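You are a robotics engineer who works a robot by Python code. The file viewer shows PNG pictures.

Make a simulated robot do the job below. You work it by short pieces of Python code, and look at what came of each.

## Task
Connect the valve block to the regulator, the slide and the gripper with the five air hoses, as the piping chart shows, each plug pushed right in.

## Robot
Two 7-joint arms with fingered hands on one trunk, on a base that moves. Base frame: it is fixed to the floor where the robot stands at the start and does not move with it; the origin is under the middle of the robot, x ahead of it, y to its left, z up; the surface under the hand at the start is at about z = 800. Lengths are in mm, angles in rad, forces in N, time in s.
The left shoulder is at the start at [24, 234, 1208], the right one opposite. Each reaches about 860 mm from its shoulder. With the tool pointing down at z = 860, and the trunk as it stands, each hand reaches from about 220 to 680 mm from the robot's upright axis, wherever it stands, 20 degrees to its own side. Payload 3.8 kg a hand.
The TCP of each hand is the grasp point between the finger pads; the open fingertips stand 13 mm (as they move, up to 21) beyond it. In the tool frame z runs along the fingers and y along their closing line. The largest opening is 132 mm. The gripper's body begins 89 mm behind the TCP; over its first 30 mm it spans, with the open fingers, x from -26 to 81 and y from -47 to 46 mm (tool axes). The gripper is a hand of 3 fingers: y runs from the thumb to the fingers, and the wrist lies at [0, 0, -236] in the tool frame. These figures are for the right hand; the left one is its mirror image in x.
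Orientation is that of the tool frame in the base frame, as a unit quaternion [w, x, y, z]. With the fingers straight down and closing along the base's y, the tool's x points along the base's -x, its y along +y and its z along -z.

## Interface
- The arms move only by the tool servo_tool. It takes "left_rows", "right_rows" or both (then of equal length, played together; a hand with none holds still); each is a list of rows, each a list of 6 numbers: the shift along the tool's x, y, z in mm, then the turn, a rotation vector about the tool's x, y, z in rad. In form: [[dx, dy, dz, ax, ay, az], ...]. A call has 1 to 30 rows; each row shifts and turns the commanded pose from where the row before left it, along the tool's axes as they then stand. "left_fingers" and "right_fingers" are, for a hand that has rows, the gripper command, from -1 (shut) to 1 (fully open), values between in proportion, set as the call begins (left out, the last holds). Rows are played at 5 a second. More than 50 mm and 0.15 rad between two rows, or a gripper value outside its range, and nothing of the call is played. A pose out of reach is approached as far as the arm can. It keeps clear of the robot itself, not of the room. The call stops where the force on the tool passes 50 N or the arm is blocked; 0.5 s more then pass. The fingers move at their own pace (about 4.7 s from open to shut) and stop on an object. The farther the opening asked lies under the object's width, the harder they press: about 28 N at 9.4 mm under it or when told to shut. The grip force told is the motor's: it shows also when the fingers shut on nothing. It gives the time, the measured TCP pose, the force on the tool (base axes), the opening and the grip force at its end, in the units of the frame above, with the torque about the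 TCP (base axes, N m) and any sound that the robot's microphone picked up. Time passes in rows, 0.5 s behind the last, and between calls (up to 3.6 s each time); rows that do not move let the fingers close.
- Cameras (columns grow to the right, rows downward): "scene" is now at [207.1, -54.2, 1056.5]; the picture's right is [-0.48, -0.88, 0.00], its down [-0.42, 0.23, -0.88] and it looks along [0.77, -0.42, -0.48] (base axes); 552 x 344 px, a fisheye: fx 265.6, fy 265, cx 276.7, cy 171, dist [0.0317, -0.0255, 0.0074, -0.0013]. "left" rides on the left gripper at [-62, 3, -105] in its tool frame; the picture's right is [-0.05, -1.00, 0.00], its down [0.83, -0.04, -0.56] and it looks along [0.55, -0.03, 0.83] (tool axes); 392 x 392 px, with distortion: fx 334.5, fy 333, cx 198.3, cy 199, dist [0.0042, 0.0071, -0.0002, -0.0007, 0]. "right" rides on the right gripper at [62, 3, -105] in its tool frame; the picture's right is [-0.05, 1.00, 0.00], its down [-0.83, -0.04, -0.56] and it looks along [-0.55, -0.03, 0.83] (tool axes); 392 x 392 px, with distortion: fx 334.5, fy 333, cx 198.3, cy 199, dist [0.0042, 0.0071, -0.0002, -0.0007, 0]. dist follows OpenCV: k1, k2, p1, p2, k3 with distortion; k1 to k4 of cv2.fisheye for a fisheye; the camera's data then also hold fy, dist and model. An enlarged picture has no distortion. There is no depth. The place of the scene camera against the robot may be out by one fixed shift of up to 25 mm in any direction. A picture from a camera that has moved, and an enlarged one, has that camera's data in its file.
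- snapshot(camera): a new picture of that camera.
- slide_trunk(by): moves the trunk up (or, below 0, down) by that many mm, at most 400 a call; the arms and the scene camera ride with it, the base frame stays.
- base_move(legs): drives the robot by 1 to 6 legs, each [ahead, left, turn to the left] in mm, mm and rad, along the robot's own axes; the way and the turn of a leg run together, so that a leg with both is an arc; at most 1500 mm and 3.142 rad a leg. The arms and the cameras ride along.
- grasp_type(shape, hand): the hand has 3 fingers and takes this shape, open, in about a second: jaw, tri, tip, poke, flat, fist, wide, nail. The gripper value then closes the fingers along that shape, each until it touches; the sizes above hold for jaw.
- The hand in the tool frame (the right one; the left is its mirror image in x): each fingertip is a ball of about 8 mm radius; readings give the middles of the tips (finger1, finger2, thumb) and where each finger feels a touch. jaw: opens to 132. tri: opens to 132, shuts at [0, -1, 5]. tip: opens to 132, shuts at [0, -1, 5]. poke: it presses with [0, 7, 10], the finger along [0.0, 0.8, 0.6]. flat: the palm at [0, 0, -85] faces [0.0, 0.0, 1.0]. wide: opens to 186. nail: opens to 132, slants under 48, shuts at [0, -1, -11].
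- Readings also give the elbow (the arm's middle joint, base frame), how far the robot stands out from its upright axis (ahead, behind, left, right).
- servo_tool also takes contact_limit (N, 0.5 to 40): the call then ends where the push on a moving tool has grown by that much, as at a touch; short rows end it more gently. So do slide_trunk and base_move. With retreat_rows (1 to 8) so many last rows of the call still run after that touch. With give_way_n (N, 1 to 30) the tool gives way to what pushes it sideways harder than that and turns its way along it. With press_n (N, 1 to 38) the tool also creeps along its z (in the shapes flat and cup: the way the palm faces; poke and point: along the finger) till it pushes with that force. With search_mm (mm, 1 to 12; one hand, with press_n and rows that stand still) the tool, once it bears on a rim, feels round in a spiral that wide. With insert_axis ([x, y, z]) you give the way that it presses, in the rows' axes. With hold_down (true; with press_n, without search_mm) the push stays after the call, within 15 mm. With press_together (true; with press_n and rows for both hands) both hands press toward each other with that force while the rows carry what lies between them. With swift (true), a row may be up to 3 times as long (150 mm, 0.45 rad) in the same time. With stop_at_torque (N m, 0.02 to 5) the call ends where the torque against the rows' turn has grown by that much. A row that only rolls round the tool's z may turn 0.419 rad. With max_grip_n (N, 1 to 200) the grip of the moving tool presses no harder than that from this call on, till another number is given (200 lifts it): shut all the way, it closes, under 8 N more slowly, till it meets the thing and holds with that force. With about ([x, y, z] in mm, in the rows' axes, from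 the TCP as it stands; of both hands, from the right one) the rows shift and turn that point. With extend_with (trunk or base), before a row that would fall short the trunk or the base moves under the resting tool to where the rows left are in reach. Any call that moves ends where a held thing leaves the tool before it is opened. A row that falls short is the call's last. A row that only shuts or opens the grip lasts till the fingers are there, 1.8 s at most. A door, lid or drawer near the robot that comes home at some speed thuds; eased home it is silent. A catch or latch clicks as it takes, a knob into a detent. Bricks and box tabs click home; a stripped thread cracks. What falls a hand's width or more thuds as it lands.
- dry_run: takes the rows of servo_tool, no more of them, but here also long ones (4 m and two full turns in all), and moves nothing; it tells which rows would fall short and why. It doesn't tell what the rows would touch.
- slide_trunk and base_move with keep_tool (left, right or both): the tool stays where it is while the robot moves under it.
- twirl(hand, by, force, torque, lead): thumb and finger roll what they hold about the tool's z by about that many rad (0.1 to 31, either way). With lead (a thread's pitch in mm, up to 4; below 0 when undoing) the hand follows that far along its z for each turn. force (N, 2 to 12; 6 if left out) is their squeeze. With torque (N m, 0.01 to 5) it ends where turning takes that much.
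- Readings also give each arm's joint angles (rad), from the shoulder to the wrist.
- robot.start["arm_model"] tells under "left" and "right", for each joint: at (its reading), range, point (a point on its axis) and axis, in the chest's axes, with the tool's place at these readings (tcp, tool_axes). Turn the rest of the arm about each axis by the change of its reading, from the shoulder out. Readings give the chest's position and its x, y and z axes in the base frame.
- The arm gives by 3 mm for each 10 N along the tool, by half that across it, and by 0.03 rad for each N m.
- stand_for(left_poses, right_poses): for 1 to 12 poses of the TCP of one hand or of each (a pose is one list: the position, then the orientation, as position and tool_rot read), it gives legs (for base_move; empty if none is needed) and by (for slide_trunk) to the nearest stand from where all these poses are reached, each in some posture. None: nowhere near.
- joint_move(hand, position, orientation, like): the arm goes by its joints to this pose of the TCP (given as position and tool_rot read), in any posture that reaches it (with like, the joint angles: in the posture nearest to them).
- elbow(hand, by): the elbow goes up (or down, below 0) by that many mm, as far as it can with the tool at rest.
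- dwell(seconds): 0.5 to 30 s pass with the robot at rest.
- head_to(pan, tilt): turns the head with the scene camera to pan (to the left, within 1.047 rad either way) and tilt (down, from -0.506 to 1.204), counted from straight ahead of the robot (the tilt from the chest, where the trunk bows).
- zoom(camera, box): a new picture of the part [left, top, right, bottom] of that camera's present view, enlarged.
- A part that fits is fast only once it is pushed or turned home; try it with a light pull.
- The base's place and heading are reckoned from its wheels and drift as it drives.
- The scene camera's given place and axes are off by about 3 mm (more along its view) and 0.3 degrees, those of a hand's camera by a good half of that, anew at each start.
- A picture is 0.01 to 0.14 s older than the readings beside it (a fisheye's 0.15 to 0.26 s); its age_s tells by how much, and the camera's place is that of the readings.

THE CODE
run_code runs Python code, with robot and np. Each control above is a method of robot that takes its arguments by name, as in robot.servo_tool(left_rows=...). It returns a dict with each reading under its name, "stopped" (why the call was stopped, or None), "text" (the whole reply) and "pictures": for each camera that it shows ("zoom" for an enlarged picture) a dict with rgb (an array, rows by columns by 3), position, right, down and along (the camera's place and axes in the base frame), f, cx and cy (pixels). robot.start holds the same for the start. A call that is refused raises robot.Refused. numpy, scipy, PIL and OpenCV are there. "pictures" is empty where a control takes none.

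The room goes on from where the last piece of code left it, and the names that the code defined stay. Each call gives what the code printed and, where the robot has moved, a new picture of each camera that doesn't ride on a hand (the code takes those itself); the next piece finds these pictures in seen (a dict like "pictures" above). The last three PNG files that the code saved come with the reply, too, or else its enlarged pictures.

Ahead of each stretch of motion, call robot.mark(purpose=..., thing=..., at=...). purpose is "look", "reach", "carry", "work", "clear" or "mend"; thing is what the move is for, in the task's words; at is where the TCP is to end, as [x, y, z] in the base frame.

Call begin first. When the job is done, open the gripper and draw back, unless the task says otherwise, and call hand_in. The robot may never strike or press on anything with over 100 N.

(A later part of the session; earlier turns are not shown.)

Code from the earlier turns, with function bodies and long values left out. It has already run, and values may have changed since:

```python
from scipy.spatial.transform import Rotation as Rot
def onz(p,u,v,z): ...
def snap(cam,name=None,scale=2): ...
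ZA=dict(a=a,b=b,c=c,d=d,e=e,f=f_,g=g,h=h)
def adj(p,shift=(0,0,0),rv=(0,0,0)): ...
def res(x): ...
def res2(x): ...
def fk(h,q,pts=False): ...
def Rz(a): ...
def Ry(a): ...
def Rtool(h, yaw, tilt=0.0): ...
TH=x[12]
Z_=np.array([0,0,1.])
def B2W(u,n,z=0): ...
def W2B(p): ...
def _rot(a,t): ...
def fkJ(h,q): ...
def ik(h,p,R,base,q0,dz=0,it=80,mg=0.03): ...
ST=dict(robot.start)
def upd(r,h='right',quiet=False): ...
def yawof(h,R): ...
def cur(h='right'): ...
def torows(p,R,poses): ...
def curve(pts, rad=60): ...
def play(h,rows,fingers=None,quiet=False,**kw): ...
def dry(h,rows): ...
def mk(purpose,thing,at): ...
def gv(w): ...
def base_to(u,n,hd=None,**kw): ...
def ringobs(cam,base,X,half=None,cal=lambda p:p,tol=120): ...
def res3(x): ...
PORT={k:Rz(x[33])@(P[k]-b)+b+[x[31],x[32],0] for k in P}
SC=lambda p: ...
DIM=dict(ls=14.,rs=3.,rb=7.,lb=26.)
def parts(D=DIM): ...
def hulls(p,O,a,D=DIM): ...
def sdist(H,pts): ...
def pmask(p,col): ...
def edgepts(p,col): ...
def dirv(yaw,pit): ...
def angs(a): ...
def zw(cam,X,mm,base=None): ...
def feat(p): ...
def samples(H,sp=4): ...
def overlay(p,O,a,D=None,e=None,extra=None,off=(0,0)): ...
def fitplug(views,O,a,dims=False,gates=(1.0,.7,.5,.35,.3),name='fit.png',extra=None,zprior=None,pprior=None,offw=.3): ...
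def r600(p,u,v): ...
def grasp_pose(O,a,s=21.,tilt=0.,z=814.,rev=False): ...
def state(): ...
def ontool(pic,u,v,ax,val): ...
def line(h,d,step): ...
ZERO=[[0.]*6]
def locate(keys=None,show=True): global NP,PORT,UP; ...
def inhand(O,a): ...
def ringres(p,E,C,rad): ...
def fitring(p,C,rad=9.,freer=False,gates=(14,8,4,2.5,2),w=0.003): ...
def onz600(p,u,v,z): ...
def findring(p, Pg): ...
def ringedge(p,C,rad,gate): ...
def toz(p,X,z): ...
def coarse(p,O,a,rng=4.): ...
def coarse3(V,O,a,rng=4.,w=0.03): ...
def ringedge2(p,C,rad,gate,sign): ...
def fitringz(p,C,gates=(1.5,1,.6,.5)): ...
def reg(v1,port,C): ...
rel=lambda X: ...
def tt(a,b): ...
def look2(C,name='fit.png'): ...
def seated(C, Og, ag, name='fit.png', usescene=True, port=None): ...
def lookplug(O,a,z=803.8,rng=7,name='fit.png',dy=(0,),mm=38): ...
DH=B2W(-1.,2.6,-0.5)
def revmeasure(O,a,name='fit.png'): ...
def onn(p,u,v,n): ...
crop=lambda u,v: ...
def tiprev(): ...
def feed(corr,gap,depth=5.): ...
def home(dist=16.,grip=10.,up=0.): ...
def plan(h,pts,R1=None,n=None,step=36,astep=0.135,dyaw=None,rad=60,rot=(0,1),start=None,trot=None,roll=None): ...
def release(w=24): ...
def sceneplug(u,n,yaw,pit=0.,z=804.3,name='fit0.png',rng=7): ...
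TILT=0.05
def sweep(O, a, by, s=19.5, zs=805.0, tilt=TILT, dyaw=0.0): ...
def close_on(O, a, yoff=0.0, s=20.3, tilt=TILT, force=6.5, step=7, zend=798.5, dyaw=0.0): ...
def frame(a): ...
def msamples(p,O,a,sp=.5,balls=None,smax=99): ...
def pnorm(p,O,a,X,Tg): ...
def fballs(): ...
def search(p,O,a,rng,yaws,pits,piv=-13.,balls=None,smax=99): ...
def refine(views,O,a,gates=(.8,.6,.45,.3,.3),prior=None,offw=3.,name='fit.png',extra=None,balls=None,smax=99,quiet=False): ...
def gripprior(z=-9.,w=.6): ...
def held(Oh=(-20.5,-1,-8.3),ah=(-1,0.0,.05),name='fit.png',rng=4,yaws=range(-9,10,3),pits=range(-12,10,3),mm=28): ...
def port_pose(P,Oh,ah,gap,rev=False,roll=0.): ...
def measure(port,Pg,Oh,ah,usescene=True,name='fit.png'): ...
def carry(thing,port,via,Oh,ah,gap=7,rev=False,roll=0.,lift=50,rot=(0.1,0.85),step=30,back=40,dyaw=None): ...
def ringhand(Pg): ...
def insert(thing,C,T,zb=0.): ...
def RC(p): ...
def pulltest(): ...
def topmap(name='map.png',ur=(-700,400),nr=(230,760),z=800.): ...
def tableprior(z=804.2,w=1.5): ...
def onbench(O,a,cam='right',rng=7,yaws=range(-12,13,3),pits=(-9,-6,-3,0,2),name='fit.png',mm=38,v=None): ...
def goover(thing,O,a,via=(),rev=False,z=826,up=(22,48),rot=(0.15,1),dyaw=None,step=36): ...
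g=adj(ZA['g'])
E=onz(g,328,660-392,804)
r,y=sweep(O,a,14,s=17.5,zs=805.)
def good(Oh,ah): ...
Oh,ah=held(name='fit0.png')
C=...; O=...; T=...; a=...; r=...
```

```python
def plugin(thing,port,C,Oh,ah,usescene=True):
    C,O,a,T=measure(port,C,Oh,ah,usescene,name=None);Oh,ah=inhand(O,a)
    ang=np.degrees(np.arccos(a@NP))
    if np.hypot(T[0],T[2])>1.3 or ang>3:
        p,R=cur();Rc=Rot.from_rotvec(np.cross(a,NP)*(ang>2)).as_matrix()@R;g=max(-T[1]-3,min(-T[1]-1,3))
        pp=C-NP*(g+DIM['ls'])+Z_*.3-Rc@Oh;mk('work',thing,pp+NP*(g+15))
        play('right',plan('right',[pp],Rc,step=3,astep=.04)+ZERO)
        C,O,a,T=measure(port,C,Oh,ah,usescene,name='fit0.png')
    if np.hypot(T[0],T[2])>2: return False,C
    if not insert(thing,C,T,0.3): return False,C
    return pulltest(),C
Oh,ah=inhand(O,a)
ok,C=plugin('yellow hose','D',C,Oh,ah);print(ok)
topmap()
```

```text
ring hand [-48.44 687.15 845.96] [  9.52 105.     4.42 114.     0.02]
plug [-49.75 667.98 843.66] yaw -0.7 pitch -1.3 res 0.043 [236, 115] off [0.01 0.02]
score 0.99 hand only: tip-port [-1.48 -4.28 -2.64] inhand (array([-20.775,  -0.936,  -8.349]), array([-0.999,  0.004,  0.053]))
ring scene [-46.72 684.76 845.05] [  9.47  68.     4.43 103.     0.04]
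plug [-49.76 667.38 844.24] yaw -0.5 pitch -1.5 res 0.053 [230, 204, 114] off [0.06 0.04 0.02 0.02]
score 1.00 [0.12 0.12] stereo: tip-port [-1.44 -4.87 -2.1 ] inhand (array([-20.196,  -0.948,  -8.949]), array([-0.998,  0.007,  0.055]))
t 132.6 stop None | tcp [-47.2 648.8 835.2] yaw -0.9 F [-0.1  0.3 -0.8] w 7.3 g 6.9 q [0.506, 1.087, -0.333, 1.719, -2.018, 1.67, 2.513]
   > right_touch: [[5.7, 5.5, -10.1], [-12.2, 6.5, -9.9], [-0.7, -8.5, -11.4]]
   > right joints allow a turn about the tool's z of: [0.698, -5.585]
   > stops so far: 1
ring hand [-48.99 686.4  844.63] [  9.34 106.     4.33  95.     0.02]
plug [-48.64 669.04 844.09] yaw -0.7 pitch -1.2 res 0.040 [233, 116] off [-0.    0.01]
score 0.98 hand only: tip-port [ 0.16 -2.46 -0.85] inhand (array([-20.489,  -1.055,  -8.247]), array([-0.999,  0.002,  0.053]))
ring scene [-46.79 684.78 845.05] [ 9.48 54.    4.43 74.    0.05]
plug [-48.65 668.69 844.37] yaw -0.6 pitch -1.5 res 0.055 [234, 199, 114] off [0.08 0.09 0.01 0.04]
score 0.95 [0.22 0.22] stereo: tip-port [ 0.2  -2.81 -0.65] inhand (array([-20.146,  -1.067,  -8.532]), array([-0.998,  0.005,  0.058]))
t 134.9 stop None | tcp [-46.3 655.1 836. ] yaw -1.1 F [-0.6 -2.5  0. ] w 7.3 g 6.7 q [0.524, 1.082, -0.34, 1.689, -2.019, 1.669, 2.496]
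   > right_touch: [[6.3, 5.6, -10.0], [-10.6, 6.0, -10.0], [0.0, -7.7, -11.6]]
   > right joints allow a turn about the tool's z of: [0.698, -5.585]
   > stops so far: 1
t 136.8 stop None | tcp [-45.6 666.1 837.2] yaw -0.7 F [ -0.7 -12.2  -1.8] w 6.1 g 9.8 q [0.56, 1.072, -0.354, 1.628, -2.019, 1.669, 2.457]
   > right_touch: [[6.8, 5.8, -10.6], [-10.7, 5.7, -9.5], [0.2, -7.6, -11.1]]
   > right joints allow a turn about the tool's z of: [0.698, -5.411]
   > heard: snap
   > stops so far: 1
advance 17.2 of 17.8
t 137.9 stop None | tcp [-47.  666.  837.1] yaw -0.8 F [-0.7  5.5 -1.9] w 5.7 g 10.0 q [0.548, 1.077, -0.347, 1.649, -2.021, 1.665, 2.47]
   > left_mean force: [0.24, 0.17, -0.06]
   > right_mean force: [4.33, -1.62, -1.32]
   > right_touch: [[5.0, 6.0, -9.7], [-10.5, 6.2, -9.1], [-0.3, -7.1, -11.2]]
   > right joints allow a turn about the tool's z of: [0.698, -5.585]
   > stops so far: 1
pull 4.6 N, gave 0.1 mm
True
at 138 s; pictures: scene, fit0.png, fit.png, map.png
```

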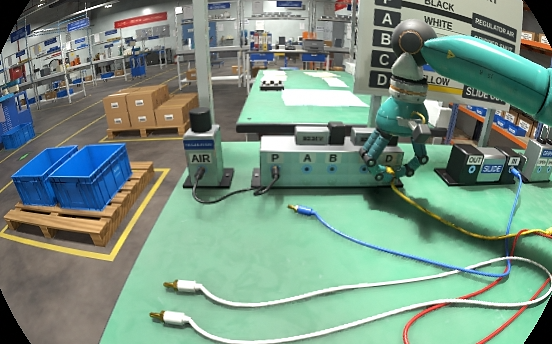

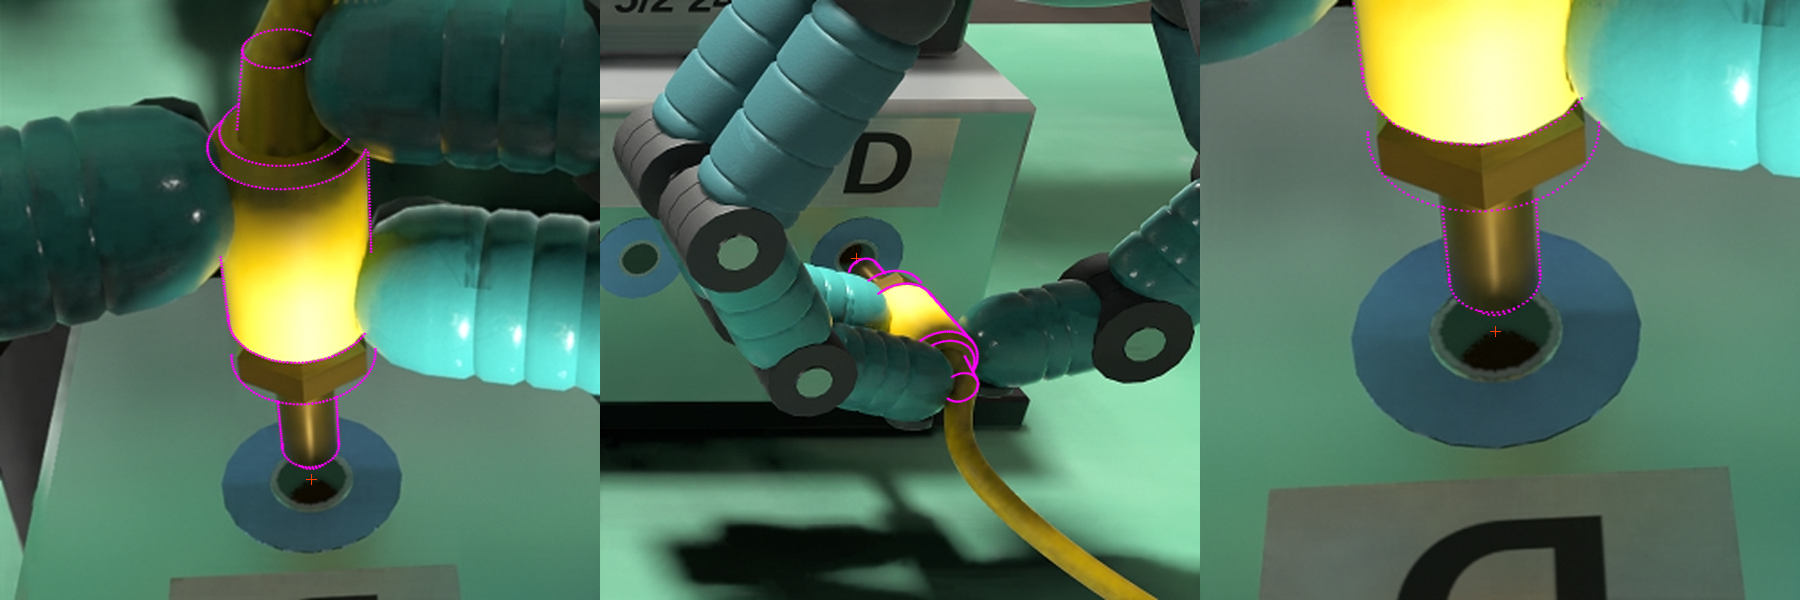

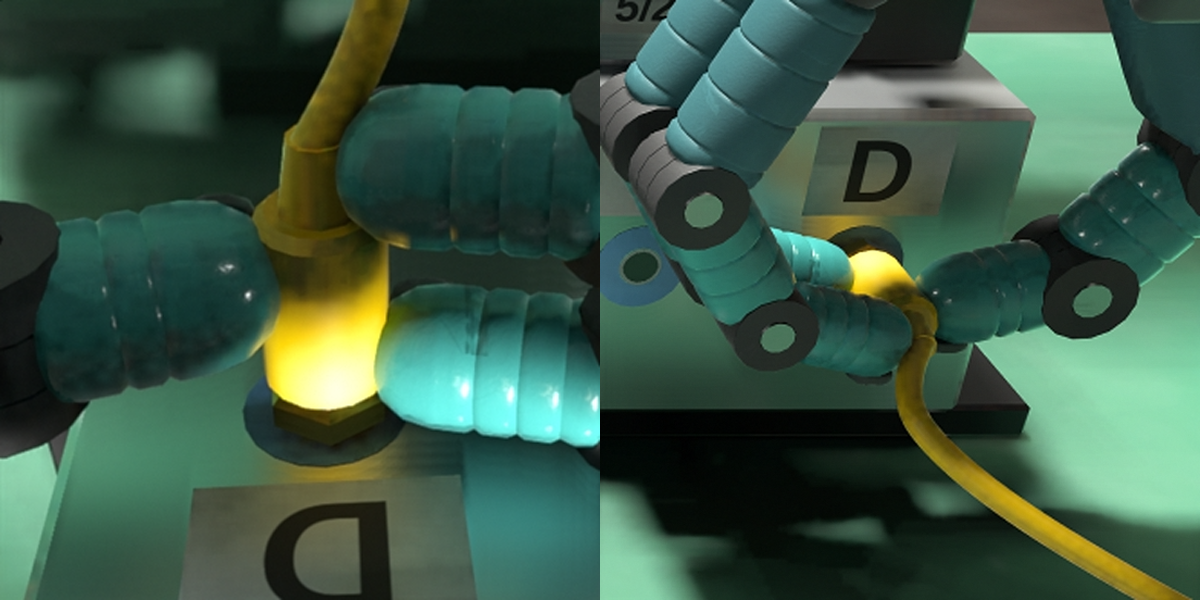

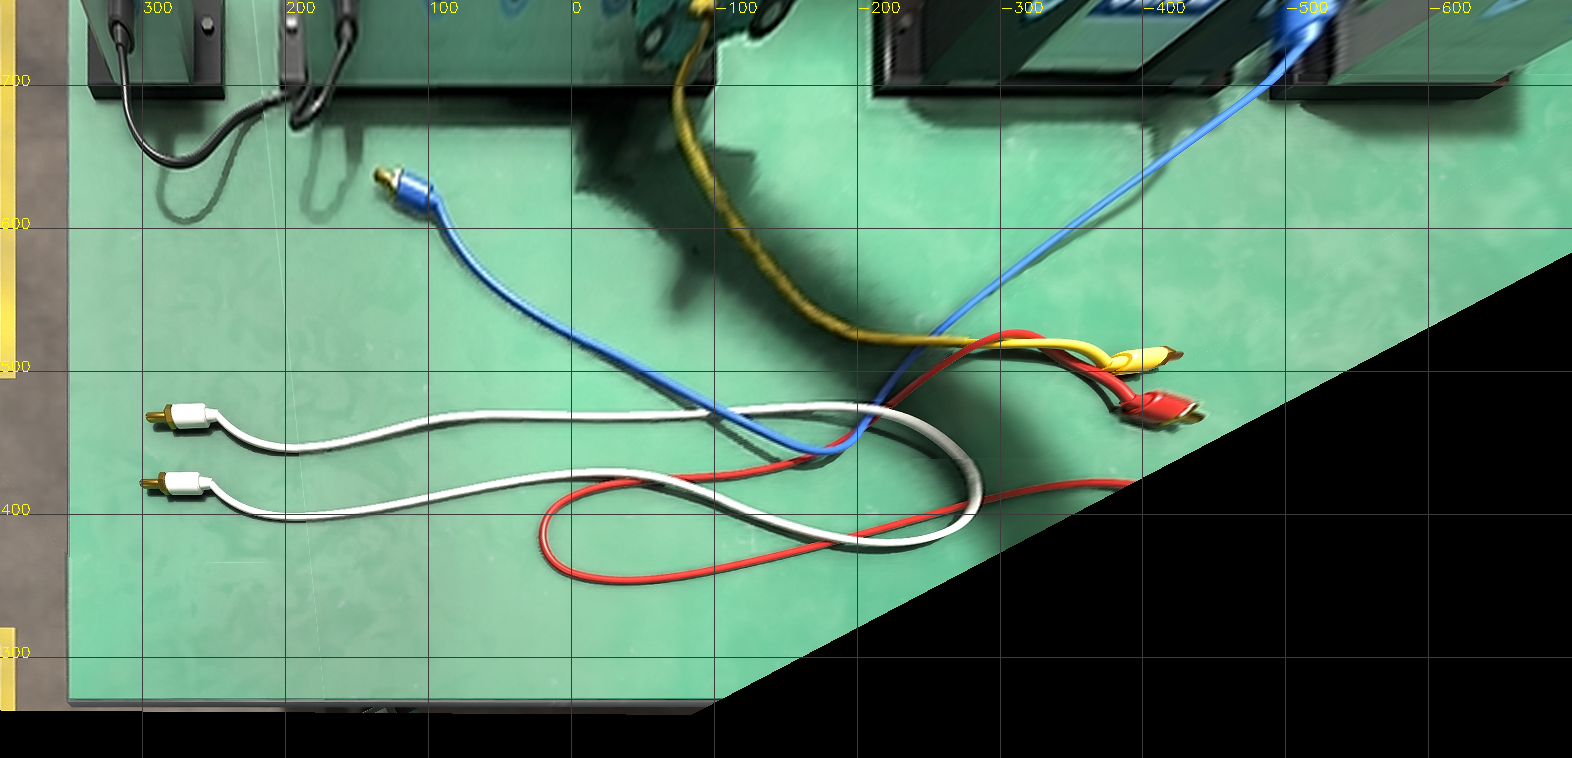

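```python
O,a=onbench(B2W(121,625,804.2),dirv(TH+np.radians(55),0),cam='scene',rng=9,name='fit0.png');O=O+B2W(-1,2)
mk('clear','yellow hose',cur()[0]-NP*20+Z_*45)
ag=Rz(np.radians(-8))@a
if release() and goover('blue hose',O-19.5*a+19.5*ag,ag,up=(40,42),rot=(0.3,1)):
    O,a=onbench(O,a);R1=snap('right','r1.png')
```

```text
plug [124.16 624.3  804.88] yaw 65.9 pitch 1.5 res 0.055 [362] off []
score 0.94 inhand (array([ 45.095, 170.487,  31.031]), array([-0.397,  0.918, -0.009]))
t 138.8 stop None | tcp [-47.3 665.4 836.6] yaw -0.8 F [-0.1  0.6 -0.3] w 21.9 g 0.0 q [0.55, 1.075, -0.349, 1.644, -2.019, 1.667, 2.468]
   > right joints allow a turn about the tool's z of: [0.698, -5.585]
   > stops so far: 1
14 rows: every row is in reach
right fingertips at the last pose, as now bent (base frame): [[596.0, -99.0, 837.0], [615.0, -85.0, 838.0], [631.0, -125.0, 838.0]]
t 141.8 stop None | tcp [106.6 617.9 826.4] yaw 58.1 F [ 0.1 -0.3 -0.1] w 24.1 g 0.1 q [0.831, 0.908, -0.702, 1.689, -2.025, 1.618, 1.801]
   > right joints allow a turn about the tool's z of: [1.571, -4.887]
   > stops so far: 1
plug [123.82 624.24 805.1 ] yaw 65.7 pitch 1.9 res 0.056 [341] off []
score 1.04 inhand (array([-16.877,   3.739,  22.178]), array([-0.991,  0.133,  0.018]))
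at 142 s; pictures: scene, fit0.png, fit.png, r1.png
```

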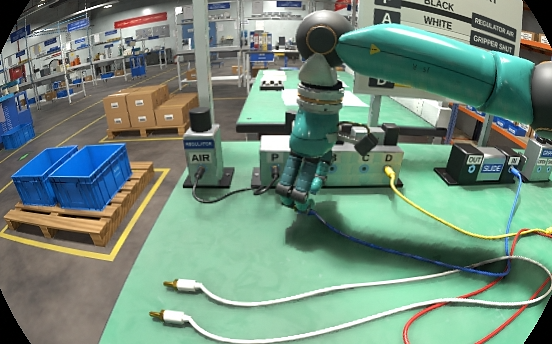

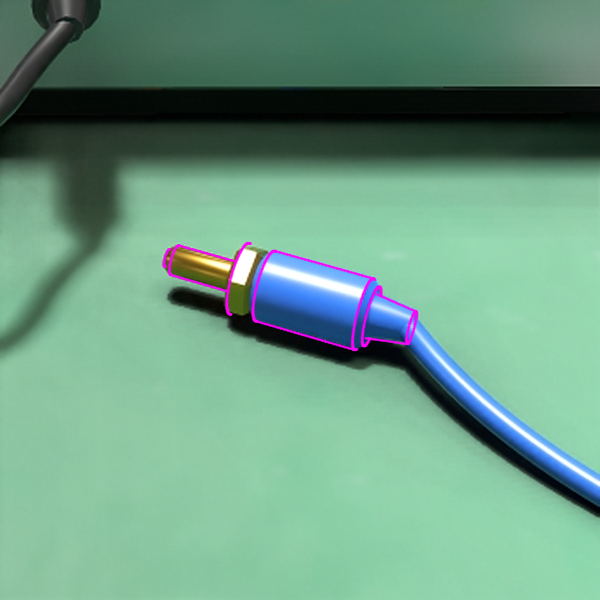

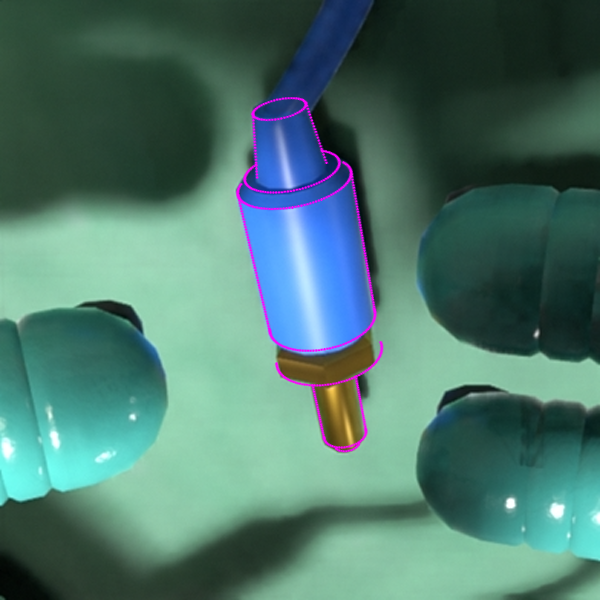

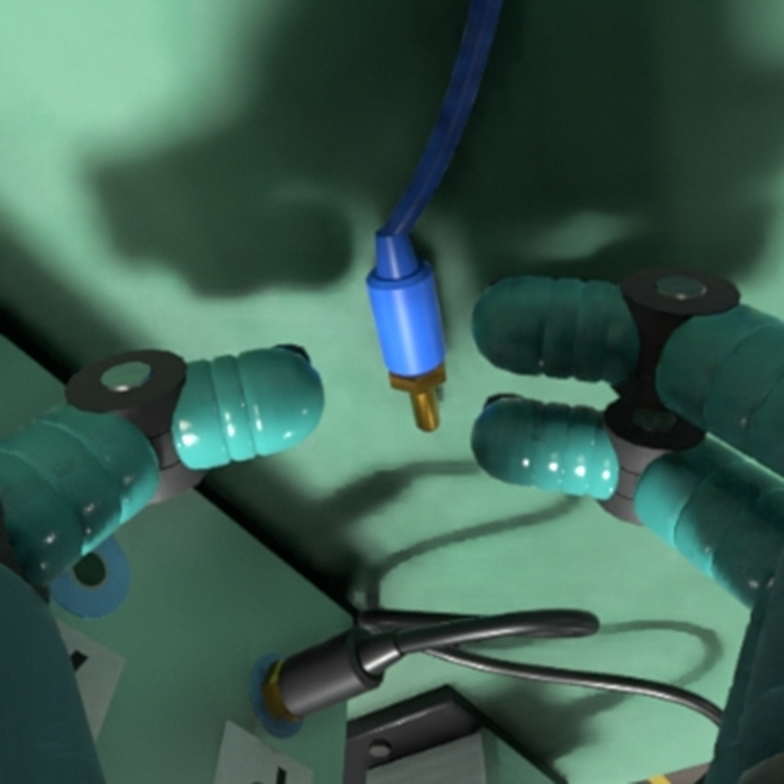

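```python
DH=B2W(-1.2,1.8,0.3)
r=close_on(O,a,s=20.4,dyaw=-0.05)
Oh,ah=held(name='fit0.png')
if r and good(Oh,ah):
    r=carry('blue hose','C',[],Oh,ah,lift=50,back=35,roll=np.radians(-13),step=18,gap=8,rot=(0.2,0.85))
    if r: C,O,a,T=measure('C',PORT['C']+DH,Oh,ah);R1=snap('right','r1.png')
```

```text
t 143.4 stop None | tcp [104.4 614.2 797.5] yaw 62.4 F [-0.2  0.4  1.1] w 24.1 g 0.1 q [0.803, 0.894, -0.735, 1.66, -2.053, 1.559, 1.712]
   > right joints allow a turn about the tool's z of: [1.745, -4.712]
   > stops so far: 1
t 146.4 stop None | tcp [105.7 616.7 797.7] yaw 62.4 F [0.2 1.8 3.8] w 7.4 g 6.3 q [0.803, 0.892, -0.737, 1.658, -2.056, 1.557, 1.712]
   > left_mean force: [0.02, 0.09, 0.01]
   > right_mean force: [0.13, -0.41, 2.8]
   > right_touch: [[6.9, 5.0, -9.2], [-11.9, 5.9, -9.2], [0.5, -7.8, -11.2]]
   > right joints allow a turn about the tool's z of: [1.745, -4.712]
   > stops so far: 1
[[12.2, 8.8, -10.8], [-11.9, 12.0, -11.3], [0.4, -13.6, -12.8]]
plug [123.44 625.97 807.51] yaw 67.2 pitch 1.5 res 0.033 [219] off []
score 0.90 inhand [-20.505   0.02   -8.785] [-0.996  0.082  0.024]
18 rows: every row is in reach
right fingertips at the last pose, as now bent (base frame): [[596.0, -205.0, 843.0], [620.0, -211.0, 843.0], [599.0, -229.0, 849.0]]
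t 150.1 stop None | tcp [ -2.9 643.3 833.9] yaw -3.8 F [1.3 0.4 0.6] w 6.5 g 4.5 q [0.757, 0.969, -0.599, 1.649, -2.135, 1.864, 2.724]
   > left_mean force: [-0.03, 0.32, -0.37]
   > right_mean force: [-0.17, -0.03, -0.44]
   > right_touch: [[5.9, 5.0, -9.0], [-12.3, 5.6, -10.2], [-0.5, -7.8, -10.3]]
   > right joints allow a turn about the tool's z of: [0.349, -5.76]
   > stops so far: 1
[[12.0, 9.4, -9.6], [-11.9, 12.0, -11.3], [0.4, -13.6, -12.8]]
ring hand [ -2.22 686.71 844.94] [  9.42 114.     4.38 120.     0.02]
plug [ -2.17 662.86 842.85] yaw -0.7 pitch -0.6 res 0.049 [214, 100] off [0.01 0.01]
score 0.91 hand only: tip-port [-0.13 -8.95 -2.24] inhand (array([-19.747,   0.129,  -8.468]), array([-0.997,  0.064,  0.034]))
ring scene [ -1.75 684.68 845.05] [  9.49 104.     4.43 118.     0.04]
plug [ -2.57 663.74 841.98] yaw -0.7 pitch 0.1 res 0.052 [221, 210, 98] off [0.17 0.01 0.11 0.01]
score 0.92 [0.22 0.22] stereo: tip-port [-0.54 -8.07 -2.93] inhand (array([-20.622,  -0.001,  -7.506]), array([-0.998,  0.061,  0.022]))
at 152 s; pictures: scene, fit0.png, fit.png, r1.png
```

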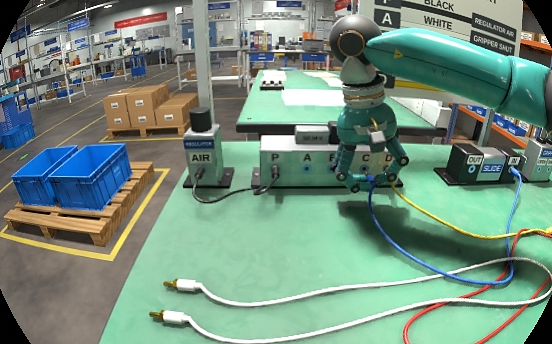

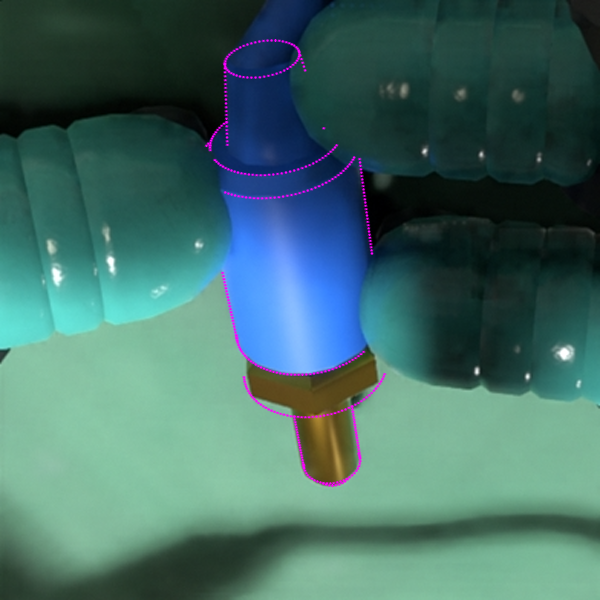

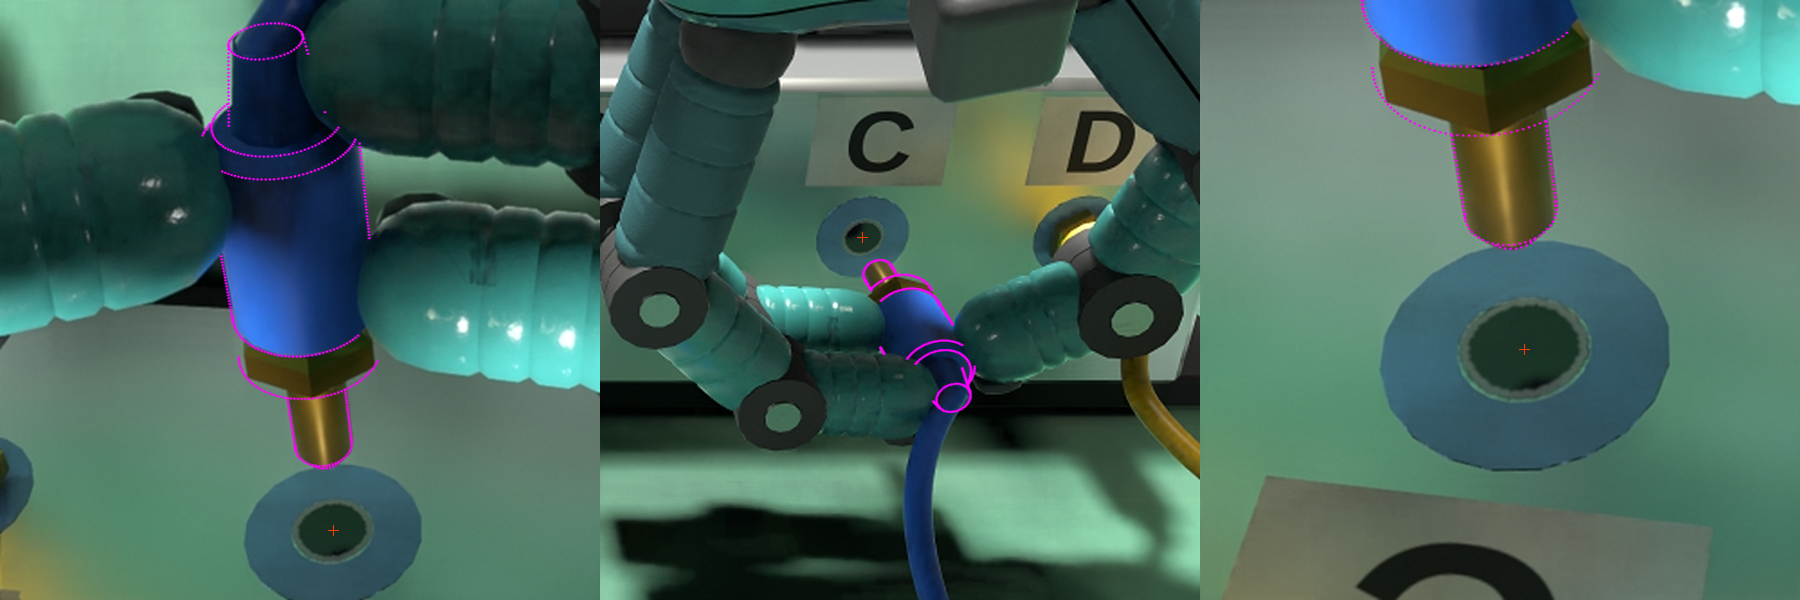

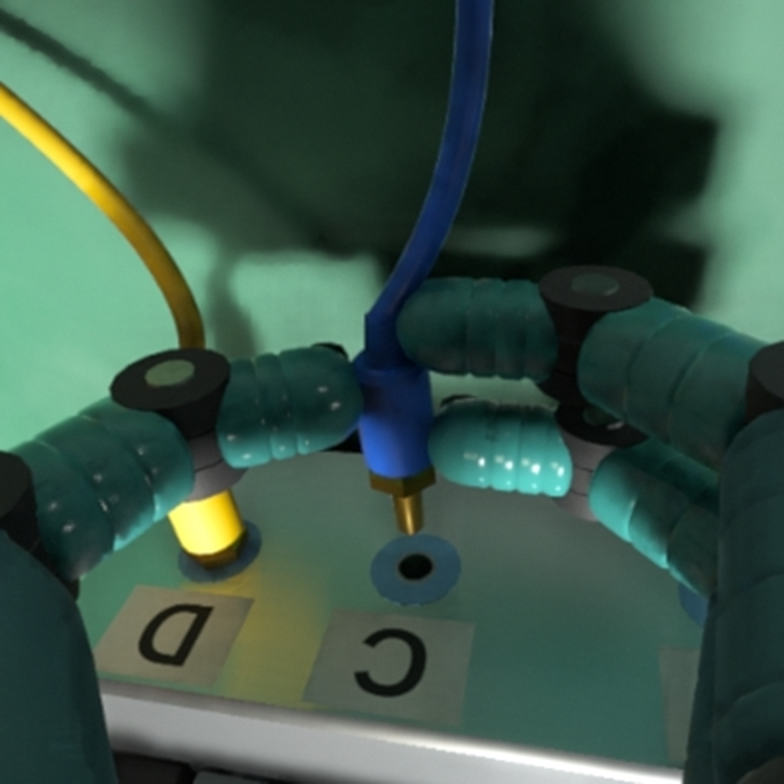

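```python
def home(dist=16.,grip=10.,turn=None):
    p,R=cur();poses=[];piv=np.array([-6,-1,-9.]);ds=np.r_[np.linspace(0,dist-6,5)[1:],dist-6+np.linspace(0,6,5)[1:]]
    for i,d in enumerate(ds):
        Rc=(Rot.from_rotvec(turn*min(1,(i+1)/3)).as_matrix() if turn is not None else np.eye(3))@R;poses.append((p+R@piv+NP*d-Rc@piv,Rc))
    return play('right',torows(p,R,poses)+ZERO,contact_limit=18.,max_grip_n=grip)
def insert(thing,C,T,zb=0.,turn=None):
    n0=cur()[0]@NP;mk('work',thing,cur()[0]+NP*(15-T[1]))
    r=feed(-UP*T[0]+Z_*(zb-T[2]),-T[1])
    if not r['stopped'] and np.array(r['right_wrist_force'])@NP>-5.5: r=home(turn=turn)
    print('advance %.1f of %.1f'%(cur()[0]@NP-n0,15-T[1]));look2(C)
    return 'snap' in r['text']
def plugin(thing,port,C,Oh,ah,usescene=True):
    C,O,a,T=measure(port,C,Oh,ah,usescene,name=None);Oh,ah=inhand(O,a);p,R=cur()
    ang=np.degrees(np.arccos(a@NP))
    # keep the knuckles off the port face: the hand should not lead with the finger side or lean forward
    want=np.array([-1,min(max(ah[1],-.14),0.),max(ah[2],.06)]);want/=np.linalg.norm(want);turn=R@np.cross(want,ah);print('turn',np.degrees(turn).round(1))
    if np.hypot(T[0],T[2])>1.3 or ang>3:
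        Rc=Rot.from_rotvec(np.cross(a,NP)*(ang>2)+turn*.4).as_matrix()@R;g=min(-T[1]-1,3.5);turn=turn*.6
        pp=C-NP*(g+DIM['ls'])+Z_*.3+DIM['ls']*NP-Rc@(Oh+ah*DIM['ls']);mk('work',thing,pp+NP*(g+15))
        play('right',plan('right',[pp],Rc,step=3,astep=.04)+ZERO)
        C,O,a,T=measure(port,C,Oh,ah,usescene,name='fit0.png')
    if np.hypot(T[0],T[2])>2: return False,C
    if not insert(thing,C,T,0.3,turn): return False,C
    return pulltest(),C
Oh,ah=inhand(O,a)
ok,C=plugin('blue hose','C',C,Oh,ah);print(ok)
topmap()
```

```text
ring hand [ -2.12 686.86 845.11] [  9.48 116.     4.41 120.     0.02]
plug [ -2.13 662.66 842.77] yaw -0.6 pitch -1.1 res 0.048 [214, 98] off [0.   0.01]
score 0.98 hand only: tip-port [-0.16 -9.3  -2.62] inhand (array([-19.545,   0.166,  -8.395]), array([-0.997,  0.068,  0.042]))
ring scene [ -1.84 684.7  845.05] [  9.48 104.     4.43 116.     0.04]
plug [ -2.37 663.24 842.31] yaw -0.8 pitch -0.3 res 0.054 [227, 206, 100] off [ 0.06 -0.07  0.11 -0.04]
score 0.87 [0.04 0.04] stereo: tip-port [-0.46 -8.72 -2.87] inhand (array([-20.117,   0.077,  -7.886]), array([-0.998,  0.061,  0.029]))
turn [-0.3 -0.9  3.8]
t 154.6 stop None | tcp [ -3.6 646.6 838. ] yaw -2.7 F [ 0.3  0.8 -0.5] w 6.5 g 4.0 q [0.759, 0.977, -0.595, 1.653, -2.133, 1.854, 2.7]
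   > right_touch: [[6.0, 5.4, -9.1], [-12.4, 5.8, -9.6], [0.8, -8.6, -9.5]]
   > right joints allow a turn about the tool's z of: [0.349, -5.76]
   > stops so far: 1
ring hand [ -2.29 686.38 845.57] [  9.52 105.     4.42  97.     0.02]
plug [ -2.24 666.3  846.69] yaw 0.6 pitch -0.1 res 0.051 [239, 110] off [ 0.03 -0.03]
score 0.98 hand only: tip-port [ 0.21 -5.17  1.11] inhand (array([-20.029,   0.504,  -8.127]), array([-0.997,  0.066,  0.031]))
ring scene [ -1.7  684.78 845.05] [ 9.46 82.    4.43 81.    0.04]
plug [ -2.61 667.31 845.71] yaw 1.0 pitch 0.7 res 0.055 [250, 188, 112] off [ 0.14  0.03  0.06 -0.  ]
score 0.94 [0.4 0.4] stereo: tip-port [-0.06 -4.17  0.33] inhand (array([-21.009,   0.414,  -7.051]), array([-0.997,  0.07 ,  0.016]))
t 156.3 stop None | tcp [ -3.  654.8 836.6] yaw -2.7 F [ 0.2 -1.6 -0.3] w 6.0 g 4.4 q [0.775, 0.972, -0.6, 1.616, -2.136, 1.845, 2.677]
   > right_touch: [[5.5, 5.2, -8.5], [-11.8, 6.1, -9.8], [-0.4, -7.9, -10.2]]
   > right joints allow a turn about the tool's z of: [0.349, -5.76]
   > stops so far: 1
t 158.2 stop None | tcp [ -4.2 666.2 837.4] yaw -0.2 F [ -0.  -12.   -0.1] w 5.4 g 9.9 q [0.799, 0.969, -0.618, 1.569, -2.149, 1.82, 2.611]
   > right_touch: [[6.8, 5.3, -8.2], [-12.0, 4.8, -9.9], [0.3, -6.7, -11.0]]
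   > right joints allow a turn about the tool's z of: [0.524, -5.76]
   > heard: snap
   > stops so far: 1
advance 19.7 of 19.2
t 159.3 stop None | tcp [ -3.3 665.2 836.6] yaw -0.4 F [-0.   7.  -0.7] w 5.2 g 10.4 q [0.789, 0.974, -0.613, 1.593, -2.152, 1.822, 2.627]
   > left_mean force: [-0.35, -0.4, 0.45]
   > right_mean force: [5.8, -2.51, -1.04]
   > right_touch: [[4.3, 6.3, -9.2], [-12.3, 6.2, -10.2], [-0.3, -7.1, -9.3]]
   > right joints allow a turn about the tool's z of: [0.524, -5.76]
   > stops so far: 1
pull 6.3 N, gave 1.0 mm
True
at 159 s; pictures: scene, fit0.png, fit.png, map.png
```

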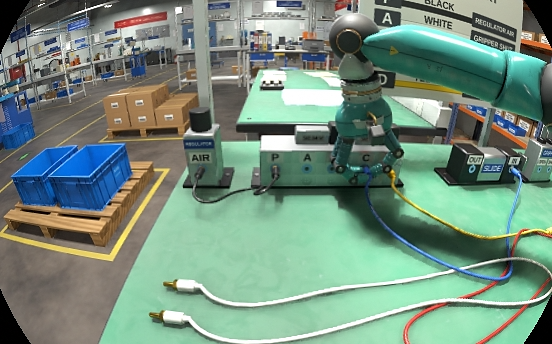

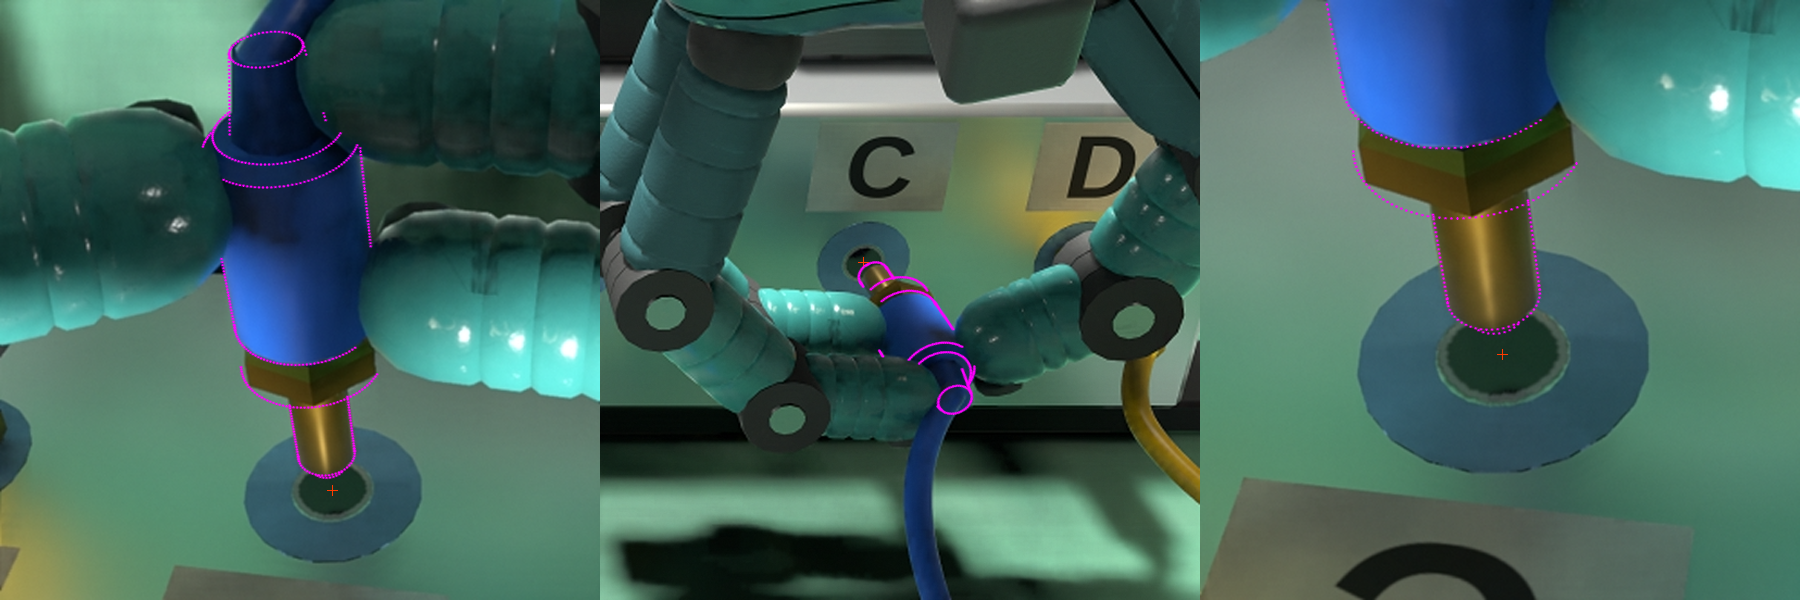

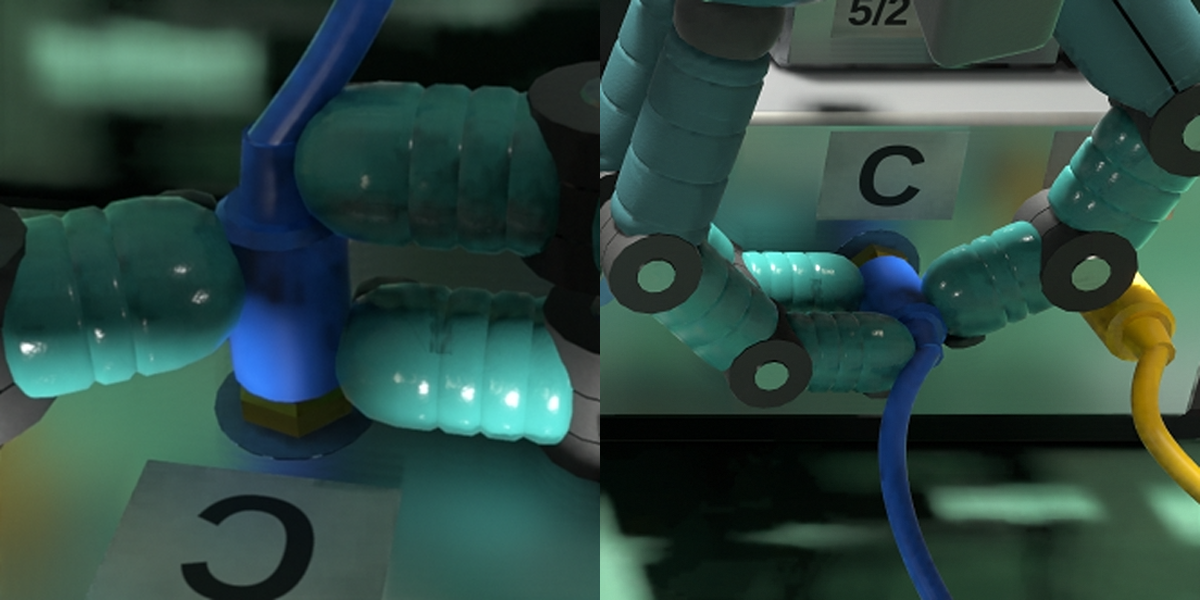

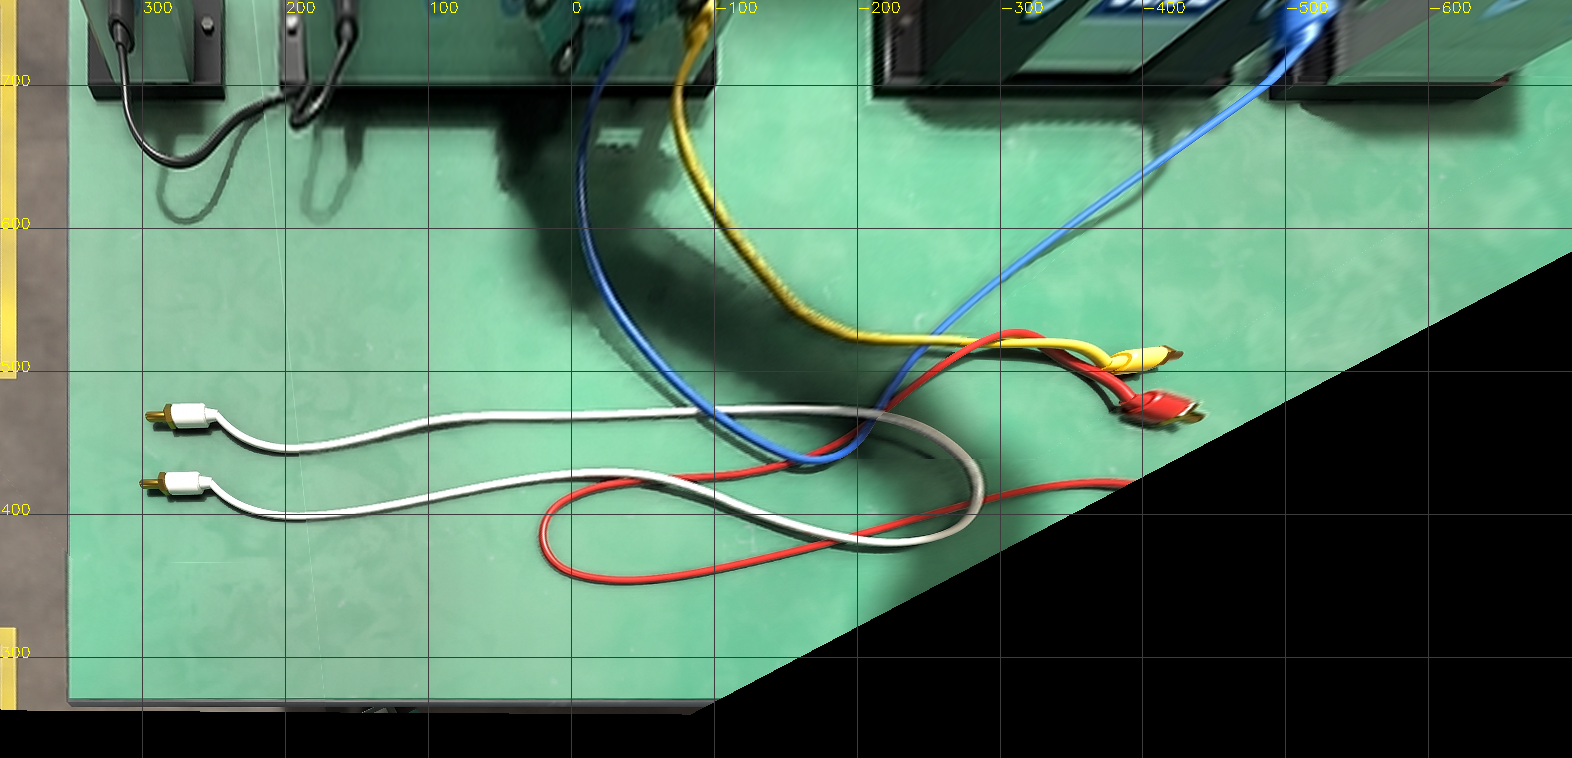

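```python
def goover(thing,O,a,via=(),rev=False,z=826,up=(22,48),rot=(0.15,1),dyaw=None,step=36,w=None):
    pg=O-19.5*dirv(angs(a)[0],0);pg[2]=z;Rg=Rtool('right',angs(a)[0]+(np.pi if rev else 0),-TILT if rev else TILT)
    p,R=cur();mk('reach',thing,np.r_[pg[:2],798])
    rows=plan('right',[p-NP*up[0]+Z_*up[1]]+list(via)+[pg+Z_*45,pg],Rg,rot=rot,astep=.145,rad=45,dyaw=dyaw,step=step)+ZERO
    d=dry('right',rows[:30])
    if 'every row' not in d['text'] or len(rows)>31: return None
    r=play('right',rows,fingers=None if w is None else gv(w));return None if r['stopped'] else r
O,a=onbench(B2W(280,462,804.2),dirv(TH+np.radians(90),0),cam='scene',rng=9,name='fit0.png');O=O+B2W(-.5,1)
OW2,aW2=onbench(B2W(283,417,804.2),dirv(TH+np.radians(90),0),cam='scene',rng=9,name=None)
mk('clear','blue hose',cur()[0]-NP*20+Z_*45)
if release(20) and goover('white hose',O,a,up=(30,40),rot=(0.15,.95),w=24):
    O,a=onbench(O,a);R1=snap('right','r1.png')
```

```text
plug [280.57 465.6  804.22] yaw 90.2 pitch -1.7 res 0.040 [259] off []
score 0.92 inhand (array([203.183, 279.964, -42.586]), array([ 0.013,  0.981, -0.194]))
plug [284.67 419.22 804.25] yaw 90.4 pitch -1.5 res 0.060 [258] off []
score 0.89 inhand (array([249.51 , 283.034, -46.074]), array([ 0.016,  0.98 , -0.197]))
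t 160.2 stop None | tcp [ -4.4 664.9 838. ] yaw -0.4 F [-0.2  0.3  0.4] w 19.1 g 0.1 q [0.791, 0.972, -0.613, 1.59, -2.149, 1.824, 2.625]
   > right joints allow a turn about the tool's z of: [0.524, -5.76]
   > stops so far: 1
18 rows: every row is in reach
right fingertips at the last pose, as now bent (base frame): [[505.0, 83.0, 834.0], [514.0, 105.0, 835.0], [545.0, 81.0, 836.0]]
t 164.0 stop None | tcp [260.8 468.1 824.2] yaw 90.6 F [ 0.3 -0.1  0.3] w 24.2 g 0.0 q [1.107, 0.604, -1.082, 1.778, -2.016, 1.593, 1.778]
   > right joints allow a turn about the tool's z of: [1.571, -4.887]
   > stops so far: 1
plug [279.58 467.03 805.25] yaw 92.7 pitch 2.3 res 0.062 [272] off []
score 0.89 inhand (array([-17.74 ,   0.872,  19.897]), array([-0.999,  0.038,  0.012]))
at 164 s; pictures: scene, fit0.png, fit.png, r1.png
```

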